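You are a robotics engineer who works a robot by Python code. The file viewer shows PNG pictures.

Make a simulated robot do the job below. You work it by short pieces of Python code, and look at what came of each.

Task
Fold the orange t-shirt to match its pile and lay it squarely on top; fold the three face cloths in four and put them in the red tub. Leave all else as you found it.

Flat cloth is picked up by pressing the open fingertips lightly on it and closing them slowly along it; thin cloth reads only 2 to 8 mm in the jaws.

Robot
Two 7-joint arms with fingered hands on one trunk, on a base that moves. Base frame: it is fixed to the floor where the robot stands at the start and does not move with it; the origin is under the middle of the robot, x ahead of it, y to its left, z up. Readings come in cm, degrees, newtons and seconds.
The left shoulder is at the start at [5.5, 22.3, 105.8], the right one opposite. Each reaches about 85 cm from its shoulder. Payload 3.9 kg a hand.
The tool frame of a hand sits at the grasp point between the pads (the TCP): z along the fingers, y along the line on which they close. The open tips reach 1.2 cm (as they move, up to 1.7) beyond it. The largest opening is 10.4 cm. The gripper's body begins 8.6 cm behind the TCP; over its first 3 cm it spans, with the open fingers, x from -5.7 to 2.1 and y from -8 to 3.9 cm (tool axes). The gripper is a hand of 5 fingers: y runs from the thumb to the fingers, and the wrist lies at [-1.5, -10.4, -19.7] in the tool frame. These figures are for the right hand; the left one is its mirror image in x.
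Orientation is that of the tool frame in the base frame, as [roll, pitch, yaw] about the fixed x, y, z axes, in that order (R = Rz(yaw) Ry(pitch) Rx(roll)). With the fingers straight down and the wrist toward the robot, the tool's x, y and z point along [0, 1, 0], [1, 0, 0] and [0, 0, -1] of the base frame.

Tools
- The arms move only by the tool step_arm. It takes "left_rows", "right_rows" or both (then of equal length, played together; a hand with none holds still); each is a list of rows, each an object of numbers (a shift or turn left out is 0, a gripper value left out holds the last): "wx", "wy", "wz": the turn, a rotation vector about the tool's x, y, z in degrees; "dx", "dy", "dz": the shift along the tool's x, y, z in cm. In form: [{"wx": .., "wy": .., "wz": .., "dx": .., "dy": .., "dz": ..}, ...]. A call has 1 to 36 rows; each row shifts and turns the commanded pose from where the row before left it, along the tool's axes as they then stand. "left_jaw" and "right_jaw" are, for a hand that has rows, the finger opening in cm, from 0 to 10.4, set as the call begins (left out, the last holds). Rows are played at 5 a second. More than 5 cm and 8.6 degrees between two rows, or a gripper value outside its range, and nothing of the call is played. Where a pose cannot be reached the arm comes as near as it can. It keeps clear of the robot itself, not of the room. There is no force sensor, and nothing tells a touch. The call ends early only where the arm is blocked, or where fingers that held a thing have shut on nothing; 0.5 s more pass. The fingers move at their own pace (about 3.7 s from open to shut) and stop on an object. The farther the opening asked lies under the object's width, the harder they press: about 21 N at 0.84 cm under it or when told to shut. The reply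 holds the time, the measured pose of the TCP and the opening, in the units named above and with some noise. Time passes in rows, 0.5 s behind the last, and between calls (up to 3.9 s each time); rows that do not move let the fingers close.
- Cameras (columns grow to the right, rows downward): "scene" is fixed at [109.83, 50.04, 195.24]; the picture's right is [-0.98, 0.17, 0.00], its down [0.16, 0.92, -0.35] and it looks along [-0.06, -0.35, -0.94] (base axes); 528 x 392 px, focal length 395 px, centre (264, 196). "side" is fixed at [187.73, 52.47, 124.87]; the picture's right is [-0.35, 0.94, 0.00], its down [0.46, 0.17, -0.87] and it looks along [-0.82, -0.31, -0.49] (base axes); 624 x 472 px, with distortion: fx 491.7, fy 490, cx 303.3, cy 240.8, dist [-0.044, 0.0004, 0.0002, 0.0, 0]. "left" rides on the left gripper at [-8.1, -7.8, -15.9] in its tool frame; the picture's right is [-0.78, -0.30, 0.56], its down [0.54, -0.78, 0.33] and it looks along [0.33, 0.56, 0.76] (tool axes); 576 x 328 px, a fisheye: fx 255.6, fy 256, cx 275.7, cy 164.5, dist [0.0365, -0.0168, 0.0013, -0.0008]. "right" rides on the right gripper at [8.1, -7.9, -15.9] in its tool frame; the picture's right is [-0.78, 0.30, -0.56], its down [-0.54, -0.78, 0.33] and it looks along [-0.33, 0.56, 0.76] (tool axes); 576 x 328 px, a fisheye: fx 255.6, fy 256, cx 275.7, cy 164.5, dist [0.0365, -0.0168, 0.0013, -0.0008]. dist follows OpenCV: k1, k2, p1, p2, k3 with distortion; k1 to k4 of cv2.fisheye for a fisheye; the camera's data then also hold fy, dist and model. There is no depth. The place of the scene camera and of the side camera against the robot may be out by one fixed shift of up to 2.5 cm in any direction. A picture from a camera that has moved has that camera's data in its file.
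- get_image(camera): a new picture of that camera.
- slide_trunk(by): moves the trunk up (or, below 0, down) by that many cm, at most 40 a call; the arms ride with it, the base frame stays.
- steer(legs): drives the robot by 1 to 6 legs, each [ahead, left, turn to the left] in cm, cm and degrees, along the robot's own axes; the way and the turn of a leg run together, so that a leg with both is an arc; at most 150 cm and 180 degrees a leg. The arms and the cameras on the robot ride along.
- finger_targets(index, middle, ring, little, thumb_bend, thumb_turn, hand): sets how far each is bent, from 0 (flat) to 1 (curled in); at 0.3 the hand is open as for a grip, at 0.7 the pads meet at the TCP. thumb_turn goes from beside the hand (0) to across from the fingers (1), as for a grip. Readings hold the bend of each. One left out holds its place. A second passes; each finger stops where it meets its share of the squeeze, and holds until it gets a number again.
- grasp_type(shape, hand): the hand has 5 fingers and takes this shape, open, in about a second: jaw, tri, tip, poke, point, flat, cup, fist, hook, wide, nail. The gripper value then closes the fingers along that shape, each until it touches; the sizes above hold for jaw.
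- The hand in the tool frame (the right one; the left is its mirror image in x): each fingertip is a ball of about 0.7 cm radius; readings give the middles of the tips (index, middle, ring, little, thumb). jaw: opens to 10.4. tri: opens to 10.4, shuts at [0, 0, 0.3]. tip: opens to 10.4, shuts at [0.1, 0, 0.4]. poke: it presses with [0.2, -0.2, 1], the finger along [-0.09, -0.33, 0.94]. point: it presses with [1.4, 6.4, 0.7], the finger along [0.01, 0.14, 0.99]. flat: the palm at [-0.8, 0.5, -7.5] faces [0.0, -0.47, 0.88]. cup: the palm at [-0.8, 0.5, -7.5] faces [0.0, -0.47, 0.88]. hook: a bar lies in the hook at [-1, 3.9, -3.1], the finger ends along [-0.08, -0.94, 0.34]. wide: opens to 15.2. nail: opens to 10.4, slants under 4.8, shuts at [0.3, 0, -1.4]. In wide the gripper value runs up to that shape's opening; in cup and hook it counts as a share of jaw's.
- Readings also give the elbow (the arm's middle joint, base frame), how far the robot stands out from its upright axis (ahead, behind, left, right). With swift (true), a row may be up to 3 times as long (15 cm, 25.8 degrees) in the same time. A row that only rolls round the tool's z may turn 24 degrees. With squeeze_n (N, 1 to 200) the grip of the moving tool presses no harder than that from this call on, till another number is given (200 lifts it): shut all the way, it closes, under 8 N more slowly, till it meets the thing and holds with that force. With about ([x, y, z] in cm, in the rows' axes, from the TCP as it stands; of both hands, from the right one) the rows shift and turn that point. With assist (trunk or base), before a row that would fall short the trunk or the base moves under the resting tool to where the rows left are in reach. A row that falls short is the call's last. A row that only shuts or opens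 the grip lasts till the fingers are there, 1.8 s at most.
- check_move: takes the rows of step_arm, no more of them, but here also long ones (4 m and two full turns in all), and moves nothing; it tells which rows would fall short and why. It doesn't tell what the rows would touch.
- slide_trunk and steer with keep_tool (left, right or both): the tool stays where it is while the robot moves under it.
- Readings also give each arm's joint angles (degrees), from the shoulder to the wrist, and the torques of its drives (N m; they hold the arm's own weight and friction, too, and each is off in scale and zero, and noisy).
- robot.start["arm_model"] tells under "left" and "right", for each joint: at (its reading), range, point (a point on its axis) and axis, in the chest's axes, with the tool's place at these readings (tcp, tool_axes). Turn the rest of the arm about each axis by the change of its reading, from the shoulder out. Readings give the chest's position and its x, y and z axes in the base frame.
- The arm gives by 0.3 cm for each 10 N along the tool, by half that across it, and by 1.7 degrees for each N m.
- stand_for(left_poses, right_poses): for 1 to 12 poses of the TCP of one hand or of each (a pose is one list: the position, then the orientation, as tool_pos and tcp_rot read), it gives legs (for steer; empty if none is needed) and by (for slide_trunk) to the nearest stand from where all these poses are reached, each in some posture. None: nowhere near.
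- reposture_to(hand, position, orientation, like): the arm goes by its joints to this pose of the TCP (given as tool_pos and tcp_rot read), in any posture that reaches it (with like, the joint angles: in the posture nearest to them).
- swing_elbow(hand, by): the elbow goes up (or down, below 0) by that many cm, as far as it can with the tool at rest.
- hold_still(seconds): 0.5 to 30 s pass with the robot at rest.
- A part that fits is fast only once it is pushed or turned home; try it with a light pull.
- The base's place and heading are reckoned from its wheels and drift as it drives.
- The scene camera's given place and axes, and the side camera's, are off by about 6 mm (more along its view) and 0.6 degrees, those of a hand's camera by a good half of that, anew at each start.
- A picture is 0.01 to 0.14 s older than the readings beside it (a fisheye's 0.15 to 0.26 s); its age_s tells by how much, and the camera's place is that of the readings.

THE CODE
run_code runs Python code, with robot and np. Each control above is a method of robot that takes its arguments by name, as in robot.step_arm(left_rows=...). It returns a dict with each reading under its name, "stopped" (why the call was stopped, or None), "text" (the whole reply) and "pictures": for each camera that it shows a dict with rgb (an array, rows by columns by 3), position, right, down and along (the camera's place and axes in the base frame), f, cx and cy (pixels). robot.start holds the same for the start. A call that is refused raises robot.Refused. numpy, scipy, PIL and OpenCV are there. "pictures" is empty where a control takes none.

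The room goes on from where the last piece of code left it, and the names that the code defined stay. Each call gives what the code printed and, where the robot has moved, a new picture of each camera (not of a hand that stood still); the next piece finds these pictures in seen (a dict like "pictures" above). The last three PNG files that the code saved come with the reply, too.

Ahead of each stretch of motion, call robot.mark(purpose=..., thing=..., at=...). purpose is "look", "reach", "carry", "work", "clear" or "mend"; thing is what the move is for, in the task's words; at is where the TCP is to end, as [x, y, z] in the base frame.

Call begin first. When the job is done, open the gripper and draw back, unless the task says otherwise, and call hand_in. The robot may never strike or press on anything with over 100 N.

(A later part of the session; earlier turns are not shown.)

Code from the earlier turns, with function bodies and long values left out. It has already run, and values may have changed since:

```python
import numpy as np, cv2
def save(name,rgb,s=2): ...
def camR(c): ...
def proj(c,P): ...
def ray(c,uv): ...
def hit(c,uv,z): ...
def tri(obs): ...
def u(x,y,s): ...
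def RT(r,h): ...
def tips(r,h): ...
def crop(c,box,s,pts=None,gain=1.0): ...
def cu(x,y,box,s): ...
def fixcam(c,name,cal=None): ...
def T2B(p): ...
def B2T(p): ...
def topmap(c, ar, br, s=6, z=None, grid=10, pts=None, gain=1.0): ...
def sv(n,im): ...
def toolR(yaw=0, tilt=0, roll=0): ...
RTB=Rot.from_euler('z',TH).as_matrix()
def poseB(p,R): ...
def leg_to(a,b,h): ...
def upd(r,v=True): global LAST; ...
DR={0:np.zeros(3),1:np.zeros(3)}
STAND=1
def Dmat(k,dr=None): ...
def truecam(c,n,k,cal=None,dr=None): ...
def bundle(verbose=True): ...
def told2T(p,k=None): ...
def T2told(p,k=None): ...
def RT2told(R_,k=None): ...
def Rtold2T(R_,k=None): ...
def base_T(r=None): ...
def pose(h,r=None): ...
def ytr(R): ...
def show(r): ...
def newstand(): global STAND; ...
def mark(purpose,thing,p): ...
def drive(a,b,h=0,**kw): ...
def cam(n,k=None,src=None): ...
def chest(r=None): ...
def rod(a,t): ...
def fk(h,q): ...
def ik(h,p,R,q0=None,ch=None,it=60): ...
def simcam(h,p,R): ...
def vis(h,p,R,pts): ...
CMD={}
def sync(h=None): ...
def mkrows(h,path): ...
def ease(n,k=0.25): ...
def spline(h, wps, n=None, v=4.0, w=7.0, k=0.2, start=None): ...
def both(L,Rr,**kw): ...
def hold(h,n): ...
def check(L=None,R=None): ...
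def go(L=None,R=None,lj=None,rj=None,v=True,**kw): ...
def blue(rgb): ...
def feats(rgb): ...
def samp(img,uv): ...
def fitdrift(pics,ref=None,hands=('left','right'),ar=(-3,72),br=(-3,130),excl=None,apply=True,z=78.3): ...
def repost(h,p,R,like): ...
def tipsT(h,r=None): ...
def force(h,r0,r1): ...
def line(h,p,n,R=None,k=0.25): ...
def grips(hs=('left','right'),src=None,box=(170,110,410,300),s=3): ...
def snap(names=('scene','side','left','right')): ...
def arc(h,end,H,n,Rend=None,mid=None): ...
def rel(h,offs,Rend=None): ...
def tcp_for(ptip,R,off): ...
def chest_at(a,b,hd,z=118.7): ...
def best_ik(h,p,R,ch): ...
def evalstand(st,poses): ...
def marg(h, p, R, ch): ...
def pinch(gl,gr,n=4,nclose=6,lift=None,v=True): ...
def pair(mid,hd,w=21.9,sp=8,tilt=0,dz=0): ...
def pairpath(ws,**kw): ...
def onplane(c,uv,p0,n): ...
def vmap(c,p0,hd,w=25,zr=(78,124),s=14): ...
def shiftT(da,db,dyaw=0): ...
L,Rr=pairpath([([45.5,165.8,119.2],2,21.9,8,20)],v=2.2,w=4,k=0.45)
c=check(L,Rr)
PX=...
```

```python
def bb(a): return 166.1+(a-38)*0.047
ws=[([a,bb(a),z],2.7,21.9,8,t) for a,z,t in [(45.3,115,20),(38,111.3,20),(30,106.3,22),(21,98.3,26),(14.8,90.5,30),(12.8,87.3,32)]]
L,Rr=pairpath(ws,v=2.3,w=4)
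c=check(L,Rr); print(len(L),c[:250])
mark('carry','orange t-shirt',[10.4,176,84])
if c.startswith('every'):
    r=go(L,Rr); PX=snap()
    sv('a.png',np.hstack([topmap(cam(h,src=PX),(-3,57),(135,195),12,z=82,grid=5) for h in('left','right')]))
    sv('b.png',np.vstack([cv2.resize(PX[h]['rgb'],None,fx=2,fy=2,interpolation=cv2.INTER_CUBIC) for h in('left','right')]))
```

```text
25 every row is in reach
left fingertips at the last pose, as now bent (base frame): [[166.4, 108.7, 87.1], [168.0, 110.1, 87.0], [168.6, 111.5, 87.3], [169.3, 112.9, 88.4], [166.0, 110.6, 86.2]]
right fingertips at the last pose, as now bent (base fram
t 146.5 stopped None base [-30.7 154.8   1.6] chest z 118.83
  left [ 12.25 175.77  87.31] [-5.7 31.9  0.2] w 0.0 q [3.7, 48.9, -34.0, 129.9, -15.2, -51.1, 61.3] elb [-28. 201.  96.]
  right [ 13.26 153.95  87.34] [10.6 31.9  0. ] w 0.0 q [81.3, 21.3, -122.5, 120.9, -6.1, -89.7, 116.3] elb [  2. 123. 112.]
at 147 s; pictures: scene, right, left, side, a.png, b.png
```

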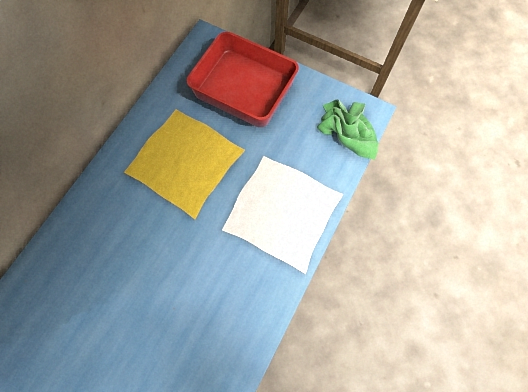

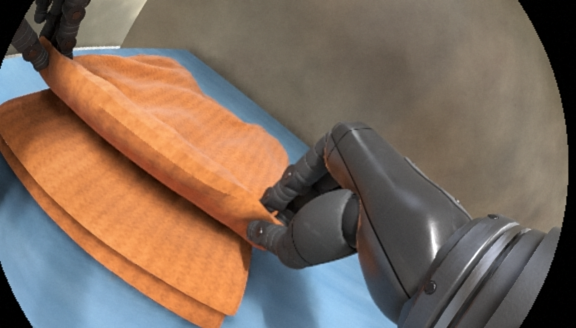

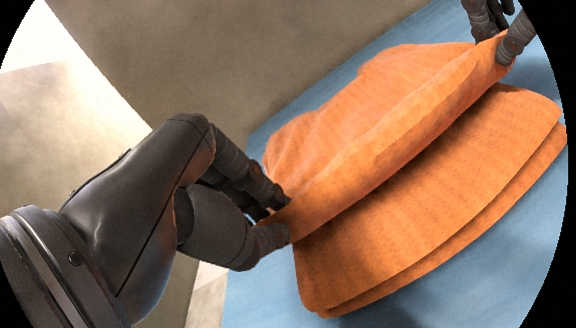

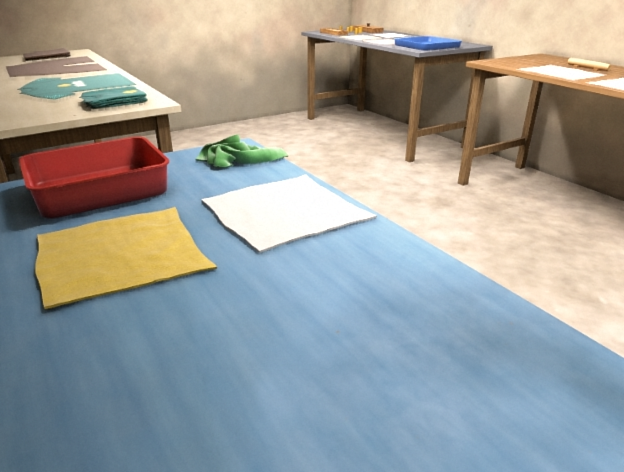

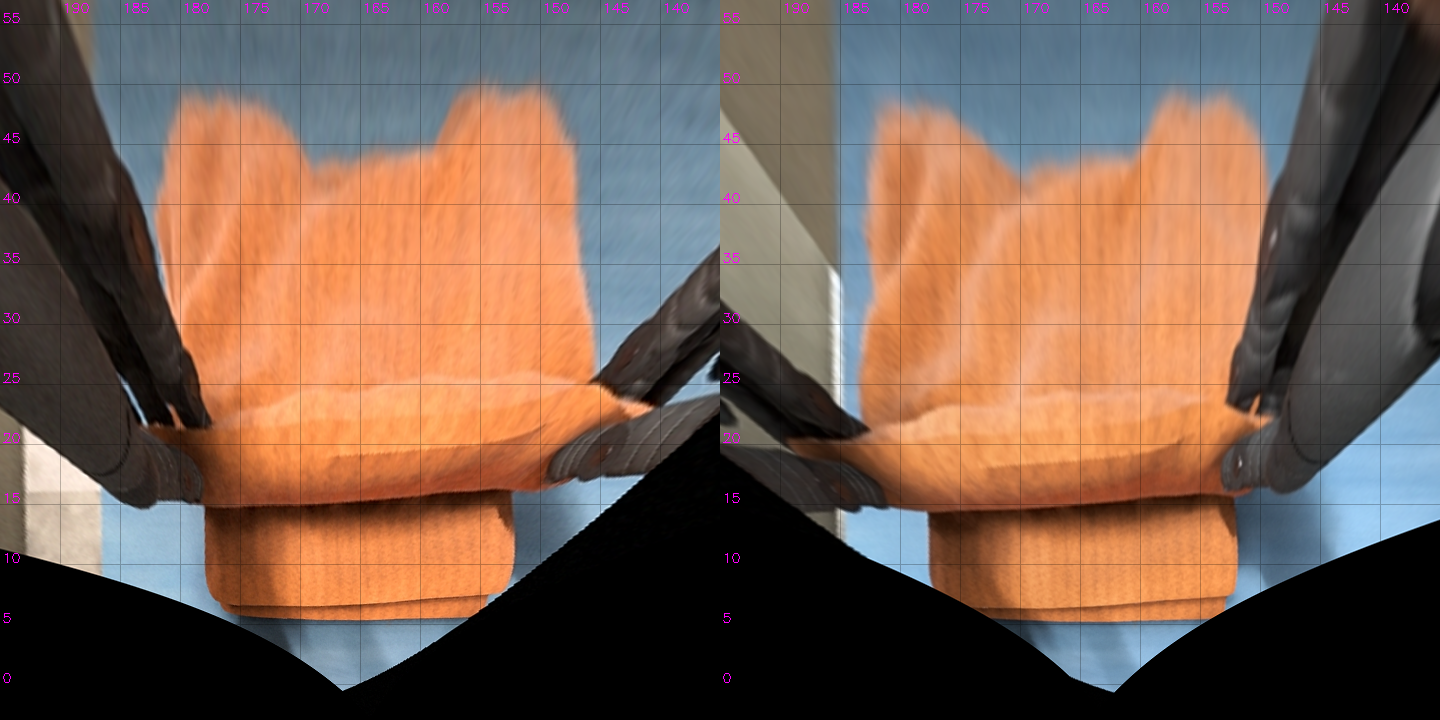

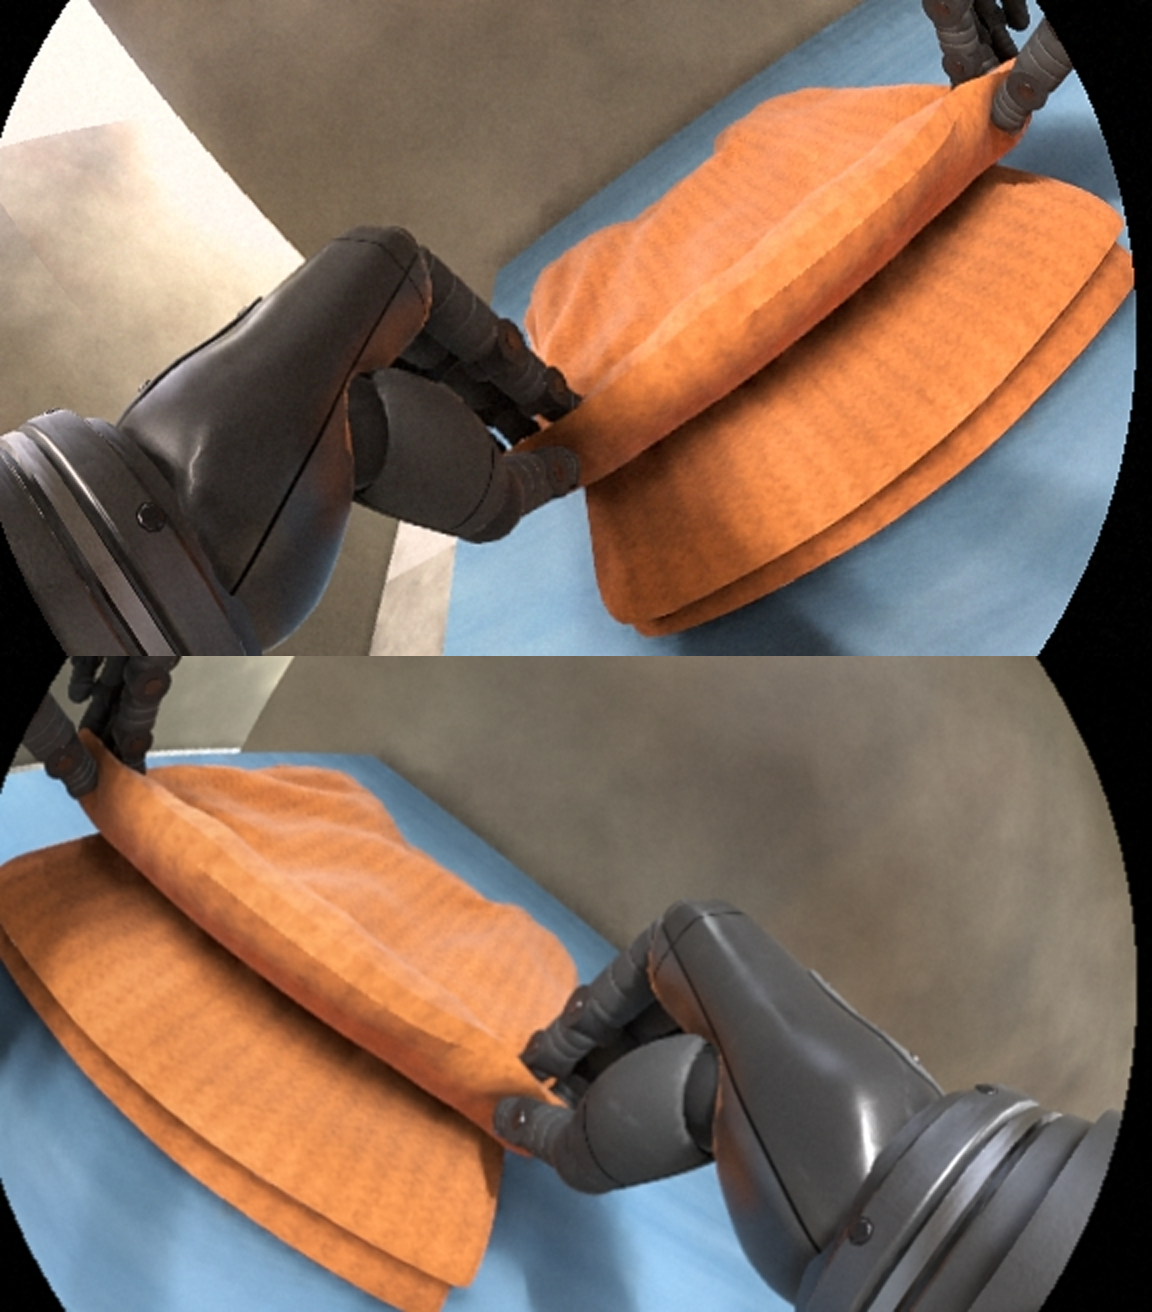

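```python
PA=PX
ws=[([11.3,164.7,85.6],2.7,21.9,8,22),([10.0,164.6,84.6],2.7,21.9,8,6)]
L,Rr=pairpath(ws,v=1.0,w=4)
c=check(L,Rr); print(len(L),c[:250])
if c.startswith('every'):
    r=go(L,Rr); PX=snap()
    sv('a.png',np.hstack([topmap(cam(h,src=PX),(-3,57),(135,195),12,z=83,grid=5) for h in('left','right')]))
    sv('b.png',np.vstack([crop(PX['left'],(200,0,560,200),4,None,0.8),crop(PX['right'],(0,0,360,200),4,None,0.8)]))
```

```text
8 every row is in reach
left fingertips at the last pose, as now bent (base frame): [[164.0, 110.4, 84.2], [165.6, 111.8, 84.1], [166.3, 113.0, 84.5], [167.3, 114.0, 85.8], [163.4, 112.4, 84.1]]
right fingertips at the last pose, as now bent (base fram
t 148.9 stopped None base [-30.7 154.8   1.6] chest z 118.8
  left [  9.48 175.46  84.6 ] [-5.3  5.9 -0.2] w 0.0 q [19.6, 49.2, -39.5, 128.9, 18.4, -73.4, 49.4] elb [-22. 201.  98.]
  right [ 10.53 153.69  84.67] [10.6  6.1  0. ] w 0.0 q [86.2, 22.7, -115.7, 118.9, 26.2, -75.8, 106.3] elb [  3. 122. 115.]
at 150 s; pictures: scene, right, left, side, a.png, b.png
```

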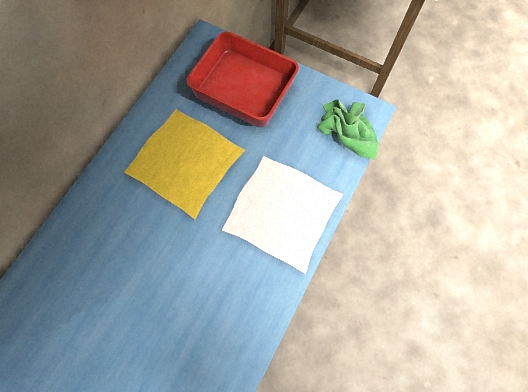

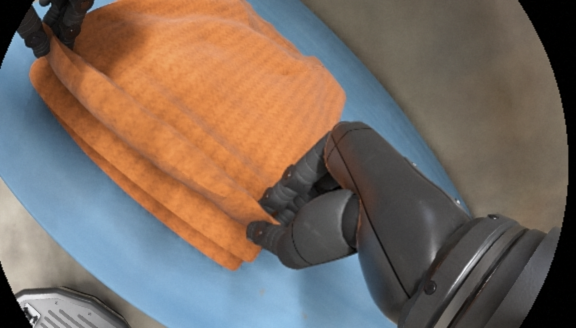

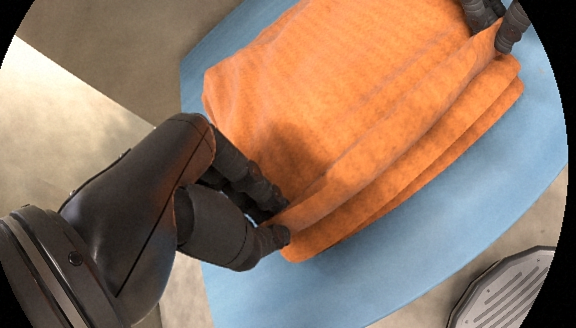

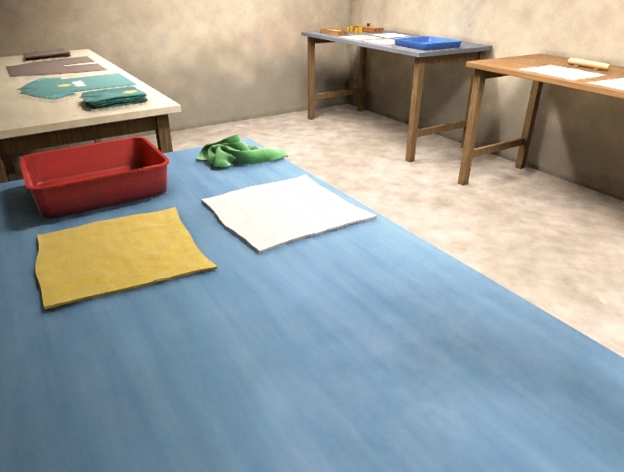

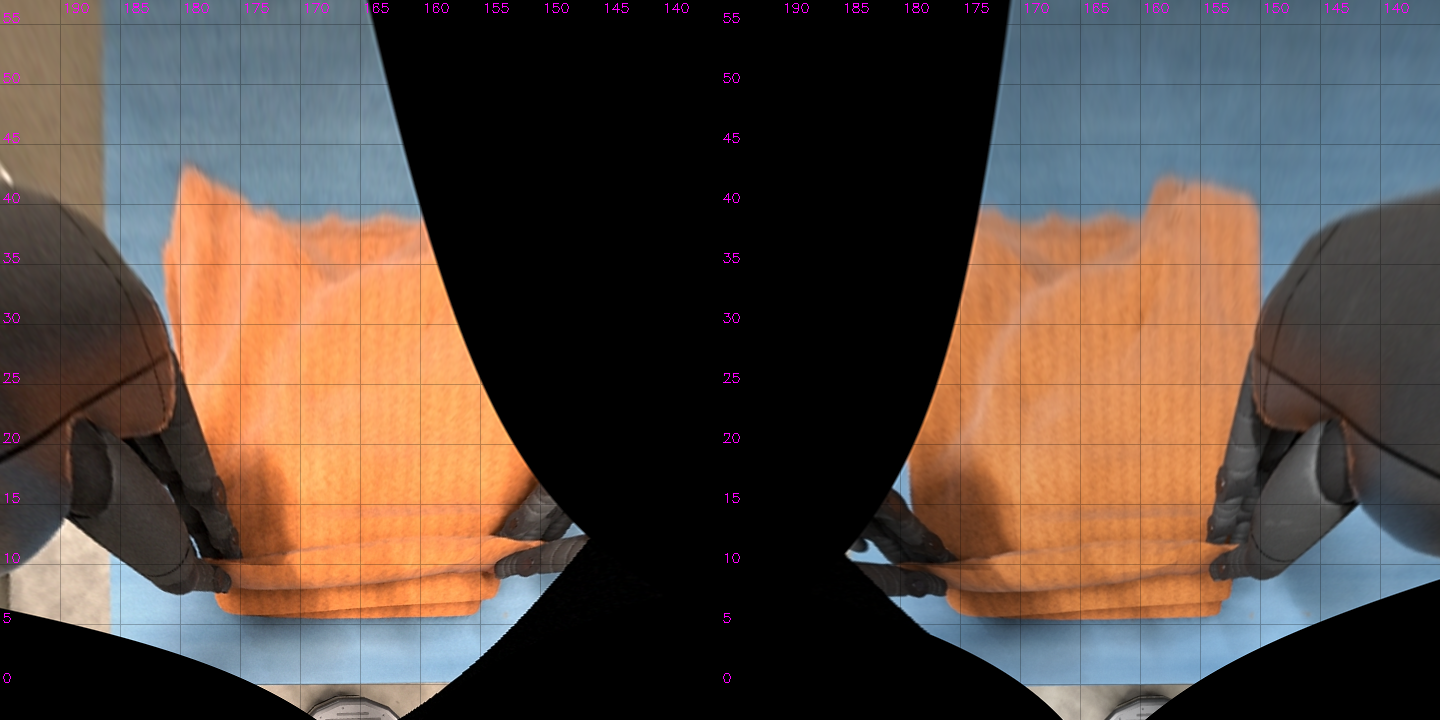

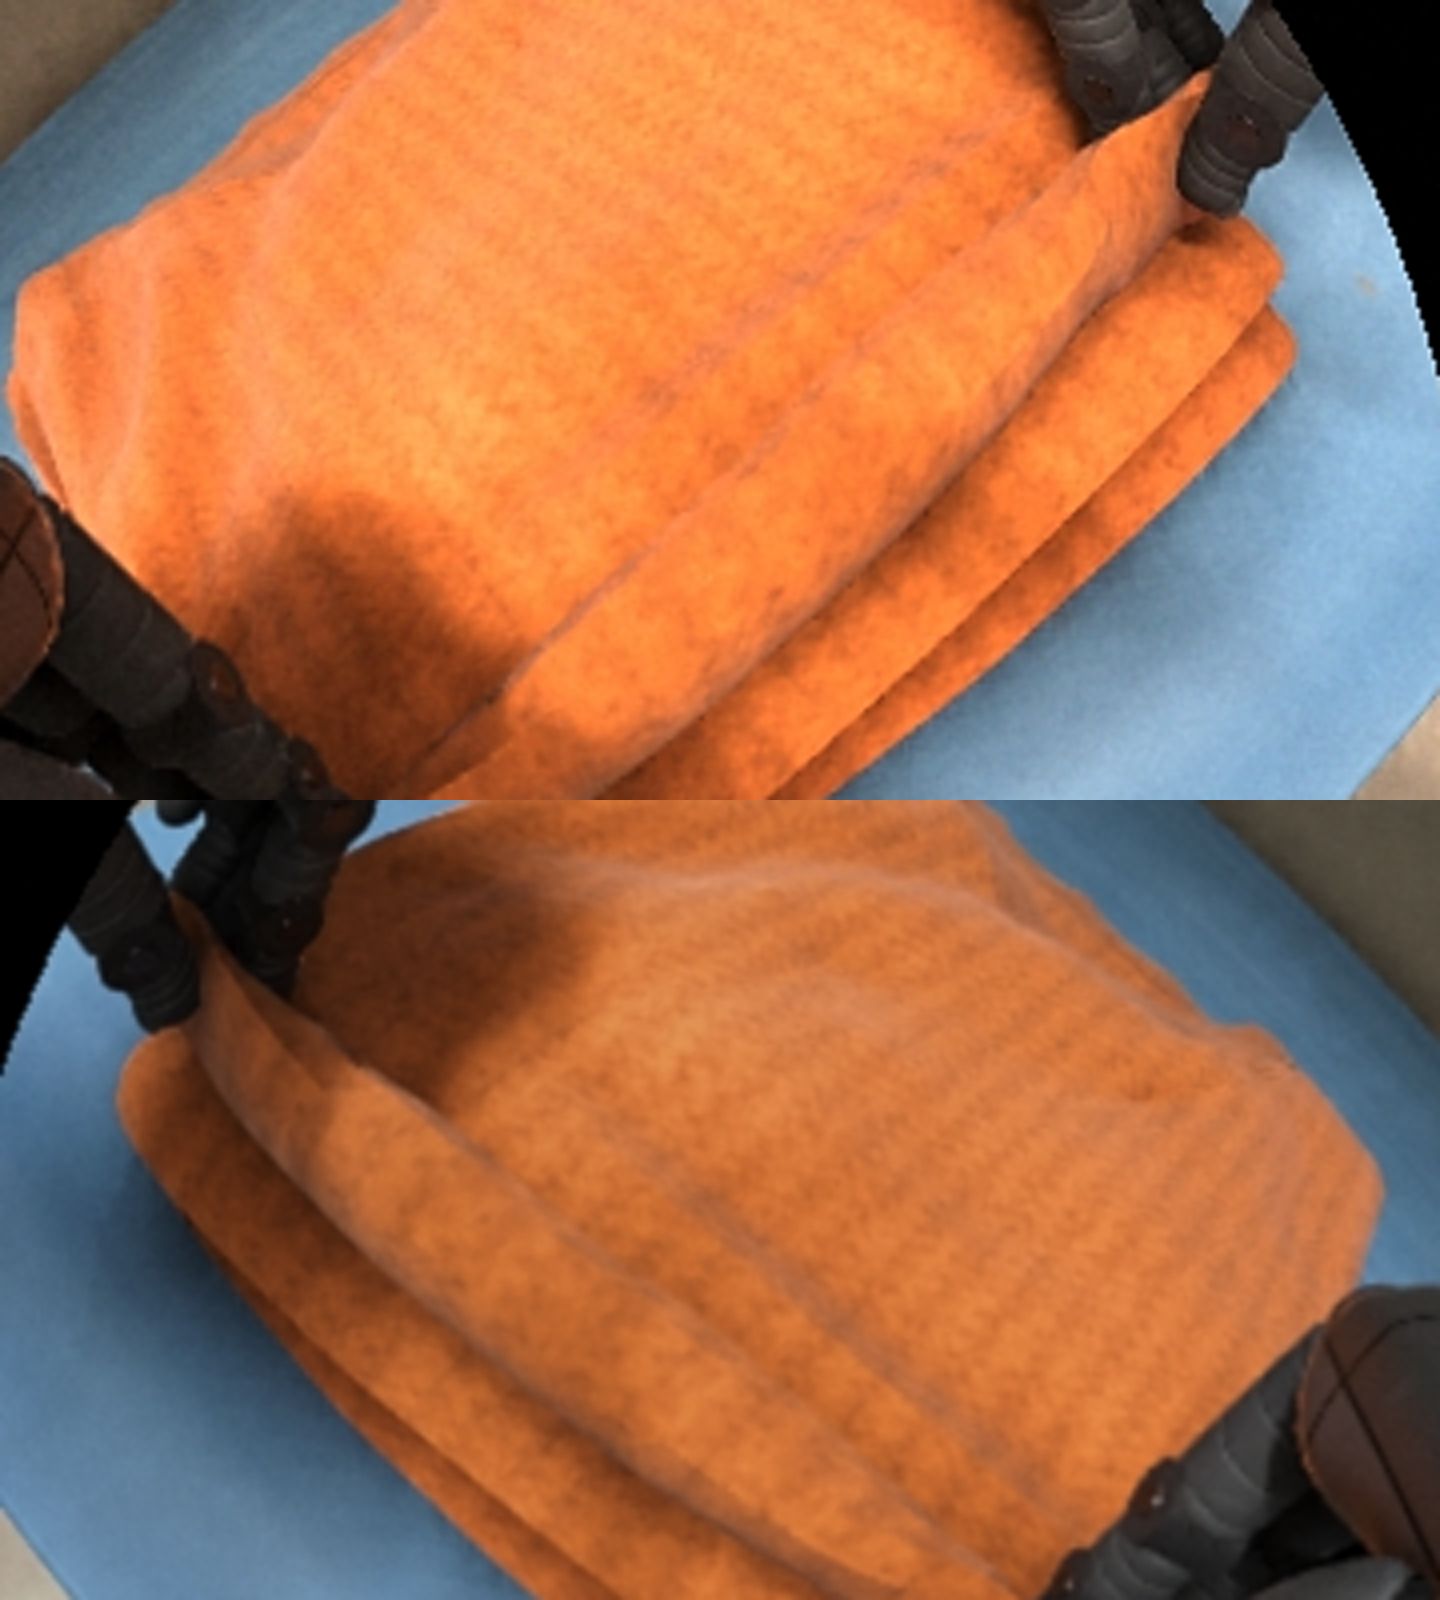

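```python
PB=PX
cl=cam('left',src=PX); cr=cam('right',src=PX)
ws=[([a,bb(a),z],2.7,21.9,8,t) for a,z,t in [(13,89,10),(21,98,14),(30,105.5,16)]]
L,Rr=pairpath(ws,v=2.6,w=4)
c=check(L,Rr); print(len(L),c[:250])
mark('mend','orange t-shirt',[30,176,105.5])
if c.startswith('every'):
    r=go(L,Rr); PX=snap()
    sv('a.png',np.hstack([topmap(cam(h,src=PX),(10,60),(140,190),14,z=82,grid=5) for h in('left','right')]))
    sv('b.png',np.vstack([crop(PX['left'],(270,130,576,328),4,None,1),crop(PX['right'],(0,130,306,328),4,None,1)]))
```

```text
14 every row is in reach
left fingertips at the last pose, as now bent (base frame): [[180.1, 98.6, 105.2], [181.5, 99.8, 105.1], [182.4, 101.1, 105.5], [183.2, 102.3, 106.7], [179.5, 100.5, 104.7]]
right fingertips at the last pose, as now bent (base f
t 157.7 stopped None base [-30.7 154.8   1.6] chest z 118.95
  left [ 29.53 176.63 105.5 ] [-5.1 15.9  0.1] w 0.0 q [59.0, 34.7, -36.0, 99.8, 34.9, -79.7, 30.6] elb [ -6. 195. 105.]
  right [ 30.5  154.82 105.53] [10.8 15.9 -0.1] w 0.0 q [105.2, 20.9, -103.4, 90.1, 51.0, -59.4, 76.3] elb [  2. 123. 126.]
at 158 s; pictures: scene, right, left, side, a.png, b.png
```

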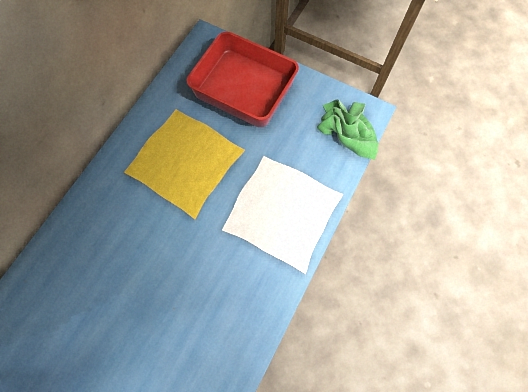

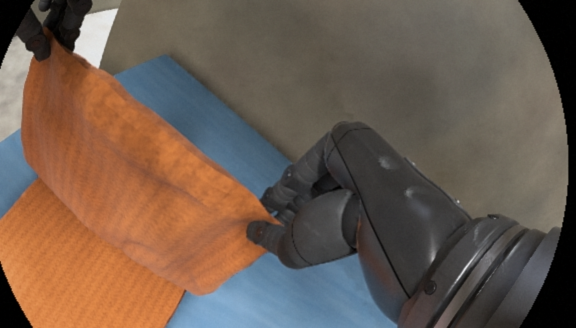

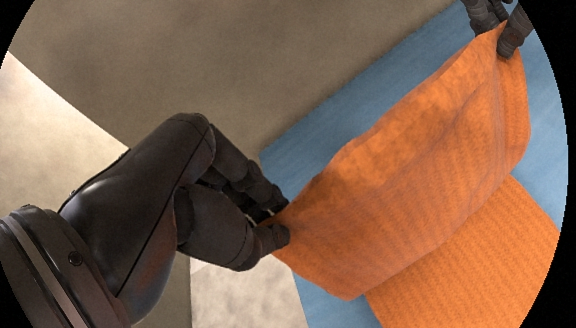

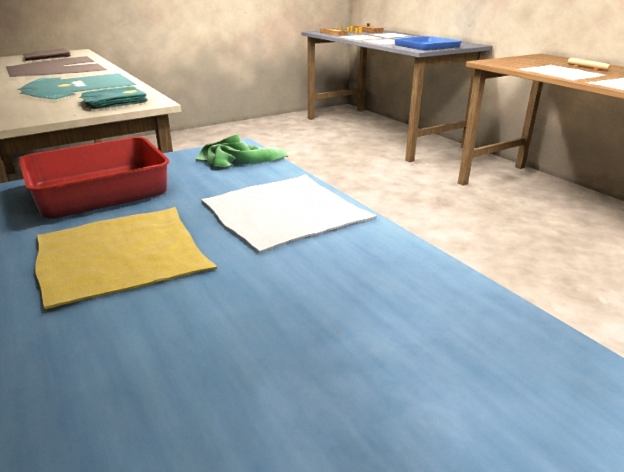

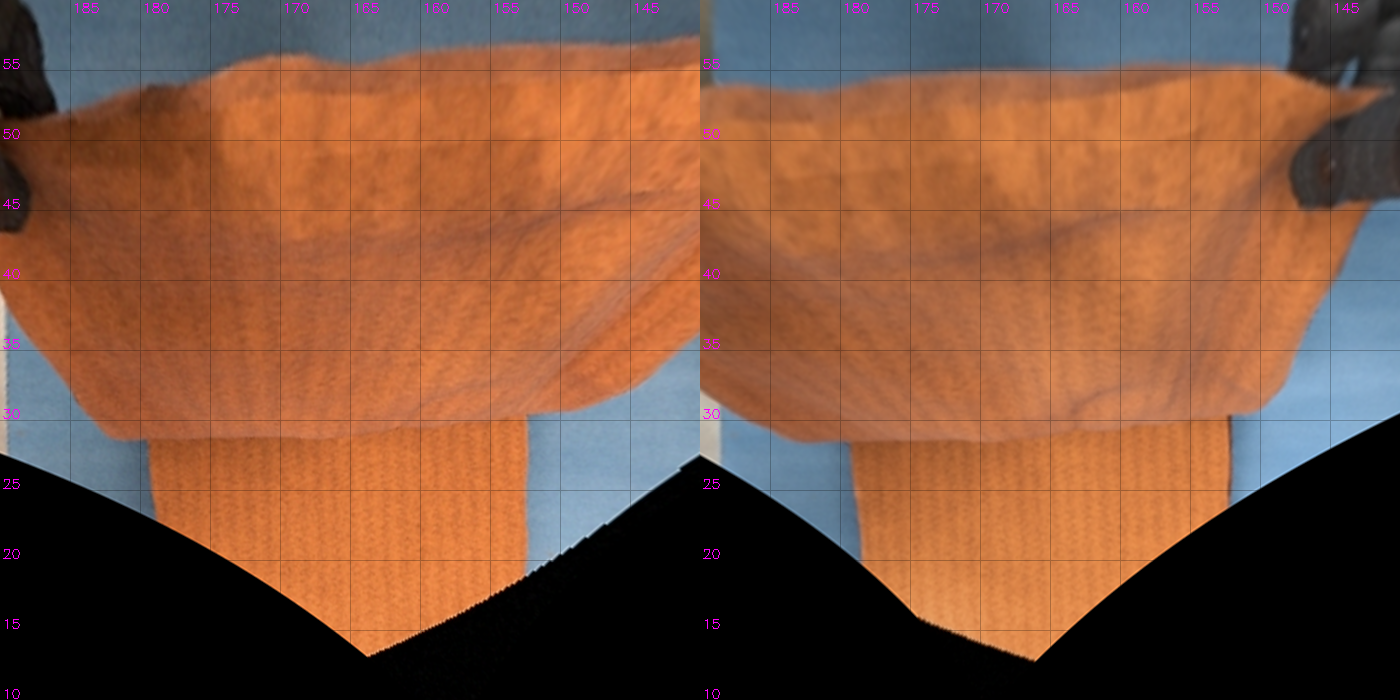

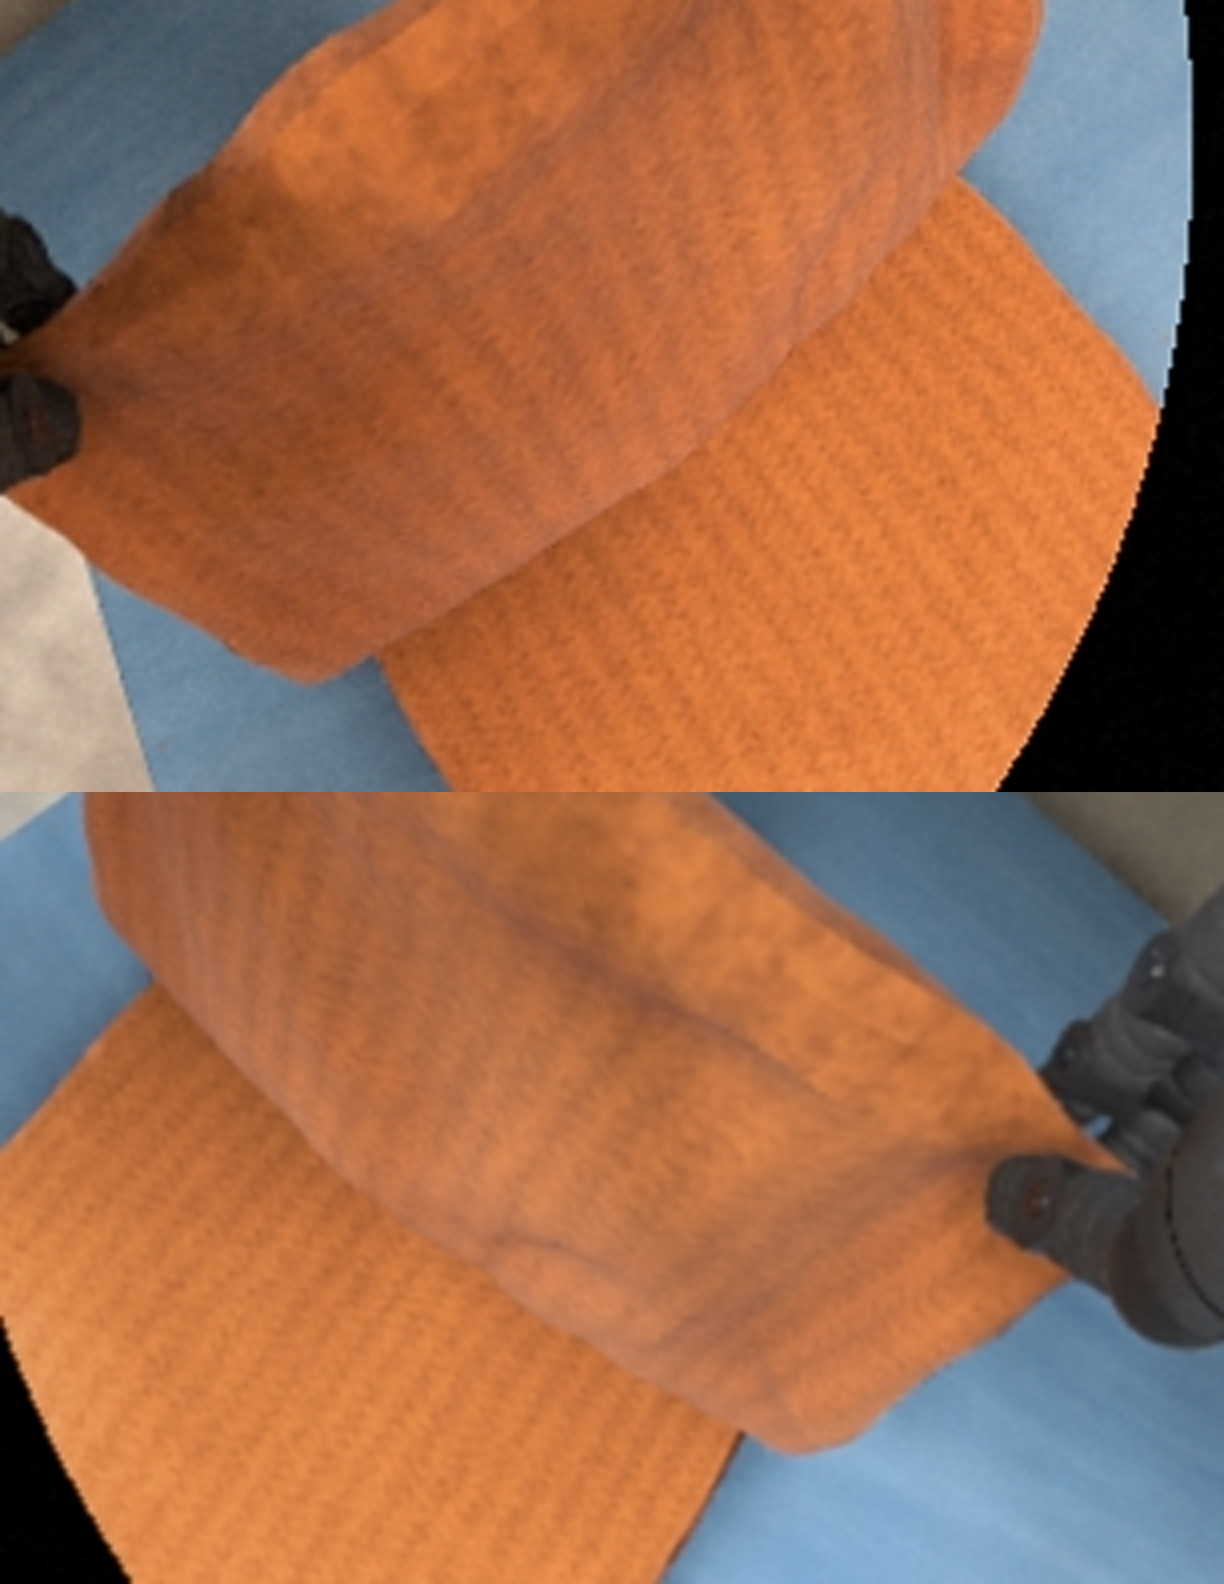

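```python
PC=PX
ws=[([a,bb(a),z],2.7,21.9,8,t) for a,z,t in [(33.5,110.5,14),(35.5,114.5,12)]]
L,Rr=pairpath(ws,v=2.0,w=4)
c=check(L,Rr); print(len(L),c[:250])
if c.startswith('every'):
    r=go(L,Rr); PX=snap()
    sv('a.png',np.hstack([topmap(cam(h,src=PX),(15,55),(140,190),14,z=82,grid=5) for h in('left','right')]))
    sv('b.png',np.vstack([crop(PX['left'],(300,150,576,328),5,None,1),crop(PX['right'],(0,150,276,328),5,None,1)]))
```

```text
7 every row is in reach
left fingertips at the last pose, as now bent (base frame): [[184.5, 95.3, 114.2], [185.9, 96.6, 114.1], [186.8, 97.8, 114.5], [187.7, 98.9, 115.7], [183.9, 97.3, 113.9]]
right fingertips at the last pose, as now bent (base fram
t 160.3 stopped None base [-30.7 154.8   1.6] chest z 118.91
  left [ 34.98 176.9  114.52] [-5.4 12.1  0.1] w 0.0 q [77.4, 25.9, -36.6, 77.4, 40.1, -84.9, 20.5] elb [ -0. 191. 113.]
  right [ 36.03 155.03 114.52] [10.7 12.3  0.3] w 0.0 q [110.2, 13.3, -97.7, 66.3, 70.9, -59.6, 52.3] elb [  2. 128. 129.]
at 161 s; pictures: scene, right, left, side, a.png, b.png
```

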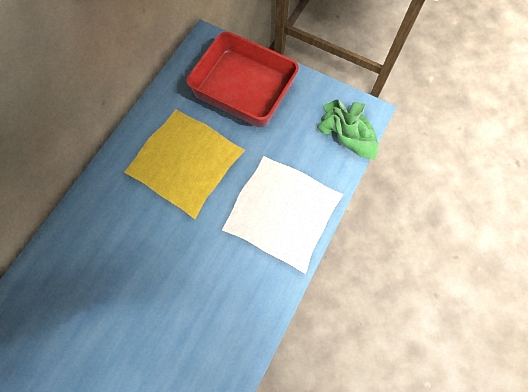

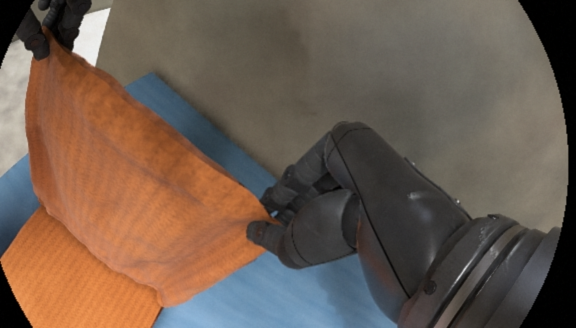

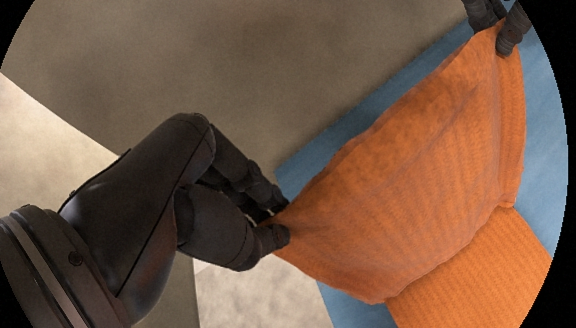

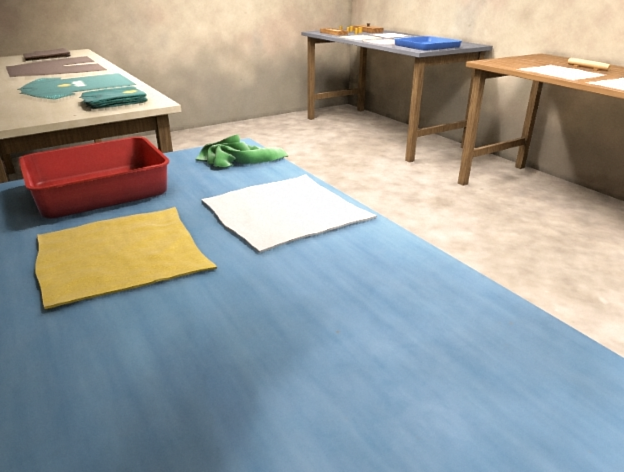

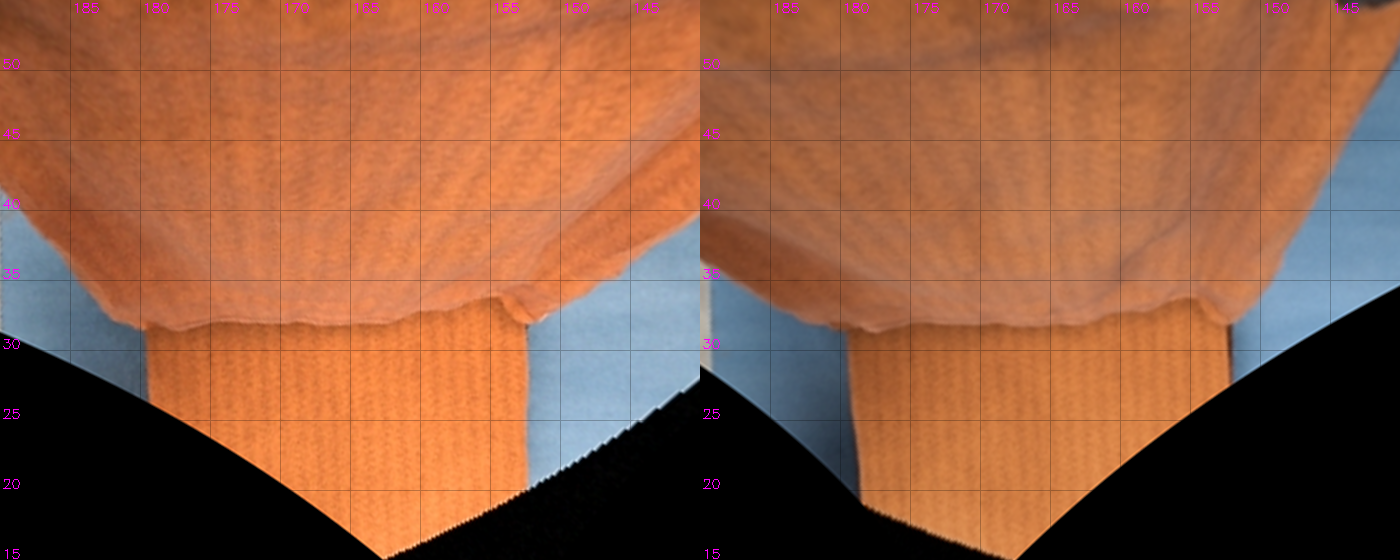

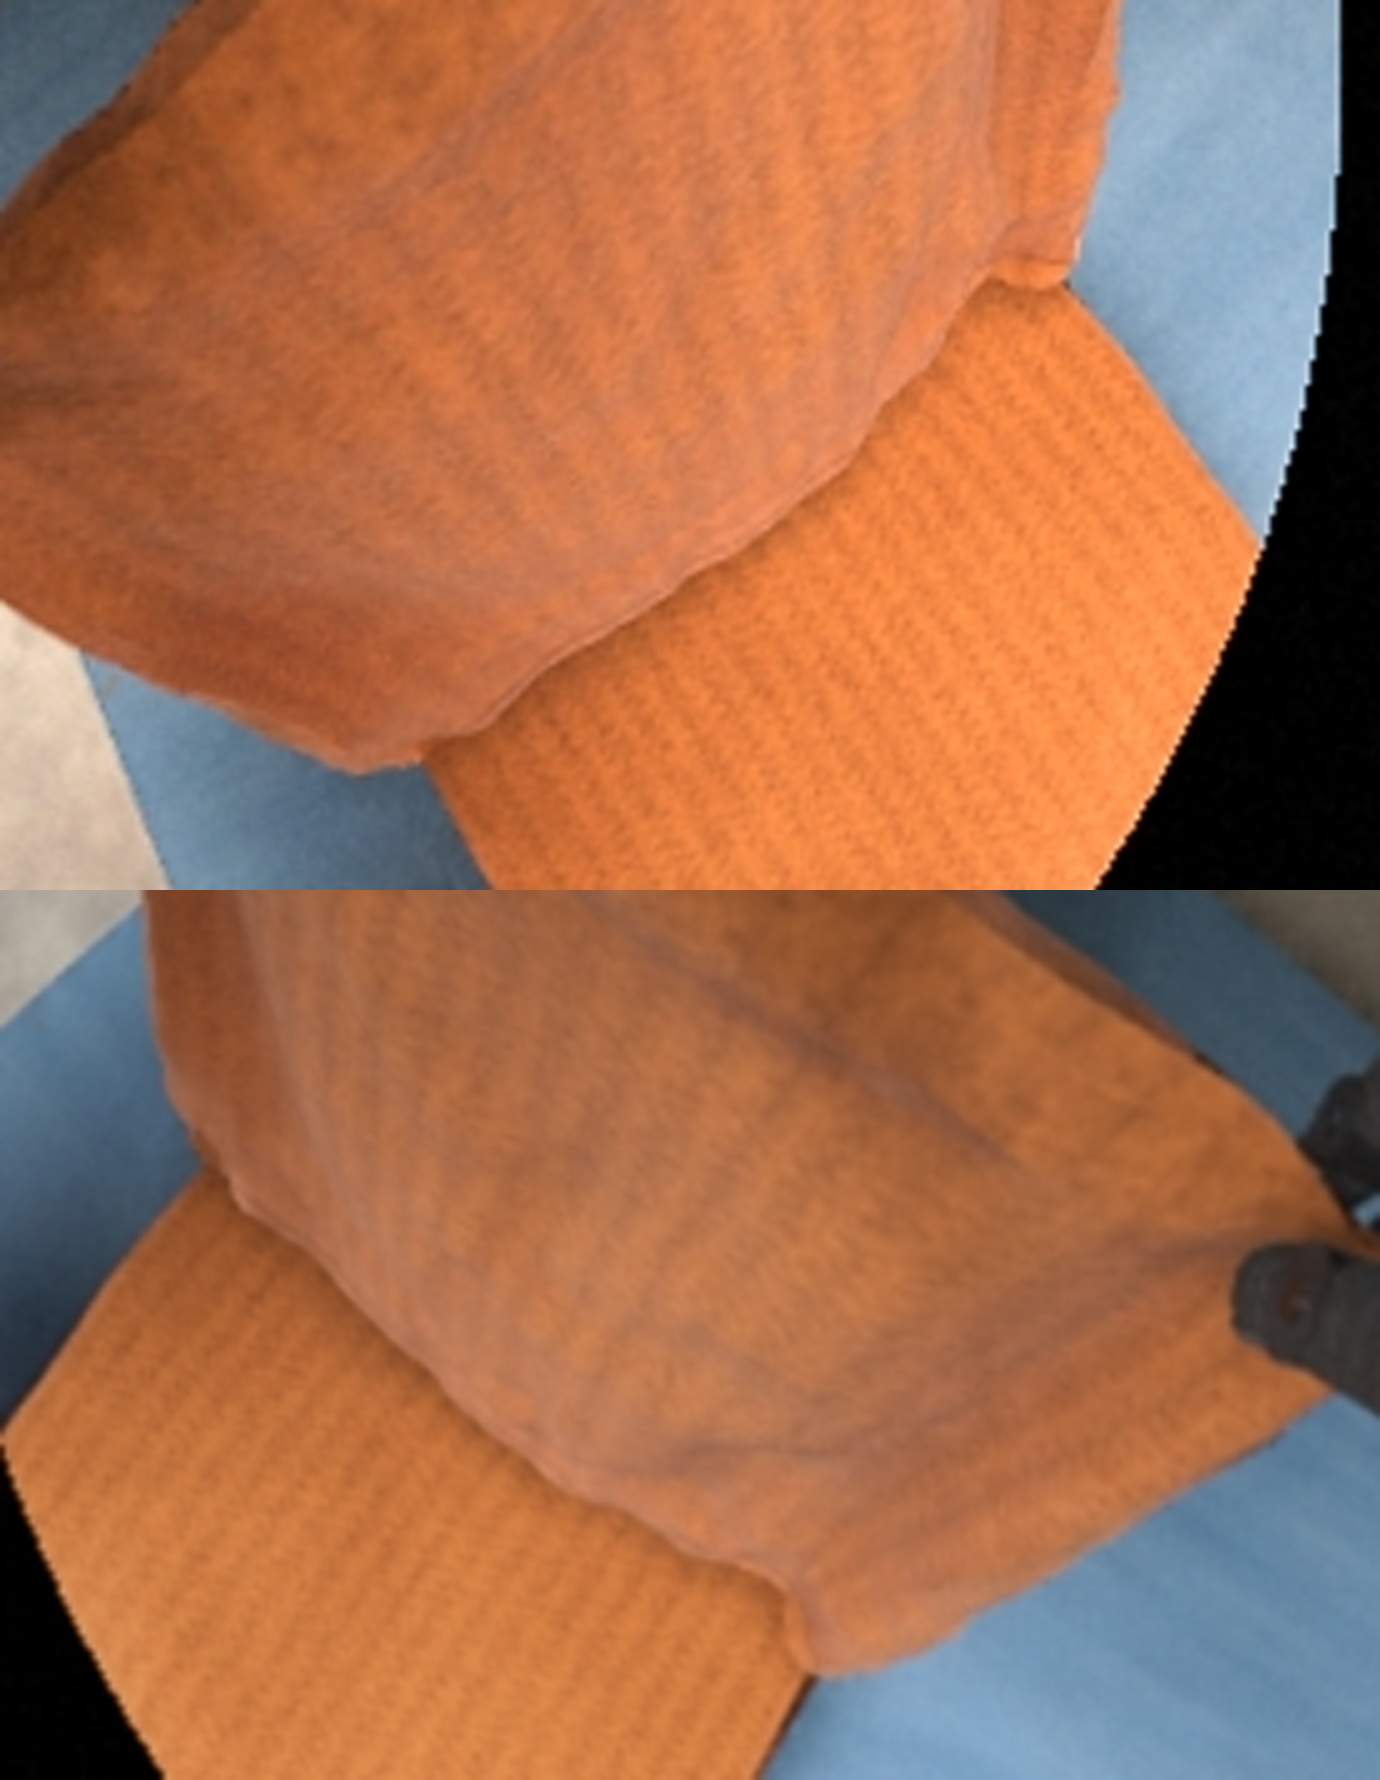

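```python
ws=[([a,bb(a),z],2.7,21.9,8,t) for a,z,t in [(37.5,117.8,15),(45,118,27),(48.6,116.5,32),(48.8,111.8,32)]]
L,Rr=pairpath(ws,v=1.5,w=3,k=0.3)
c=check(L,Rr); print(len(L),c[:250])
mark('carry','orange t-shirt',[10,176,84.6])
if c.startswith('every'):
    r=go(L,Rr); PX=snap()
    sv('b.png',np.vstack([crop(PX['left'],(300,150,576,328),4,None,1),crop(PX['right'],(0,150,276,328),4,None,1)]))
    sv('a.png',np.hstack([topmap(cam(h,src=PX),(25,65),(140,190),14,z=81.5,grid=5) for h in('left','right')]))
```

```text
16 every row is in reach
left fingertips at the last pose, as now bent (base frame): [[195.2, 87.2, 111.6], [196.7, 88.4, 111.6], [197.4, 89.8, 111.9], [198.0, 91.2, 112.9], [194.8, 89.0, 110.7]]
right fingertips at the last pose, as now bent (base fram
t 164.6 stopped None base [-30.7 154.8   1.6] chest z 118.83
  left [ 48.26 177.53 111.84] [-5.4 31.9 -0.1] w 0.0 q [76.4, 17.1, -35.3, 51.1, 32.0, -46.4, 10.8] elb [  1. 186. 112.]
  right [ 49.39 155.66 111.9 ] [10.8 31.8 -0. ] w 0.0 q [98.6, -0.1, -98.5, 32.8, 56.6, -31.7, 48.4] elb [  4. 135. 122.]
at 165 s; pictures: scene, right, left, side, b.png, a.png
```

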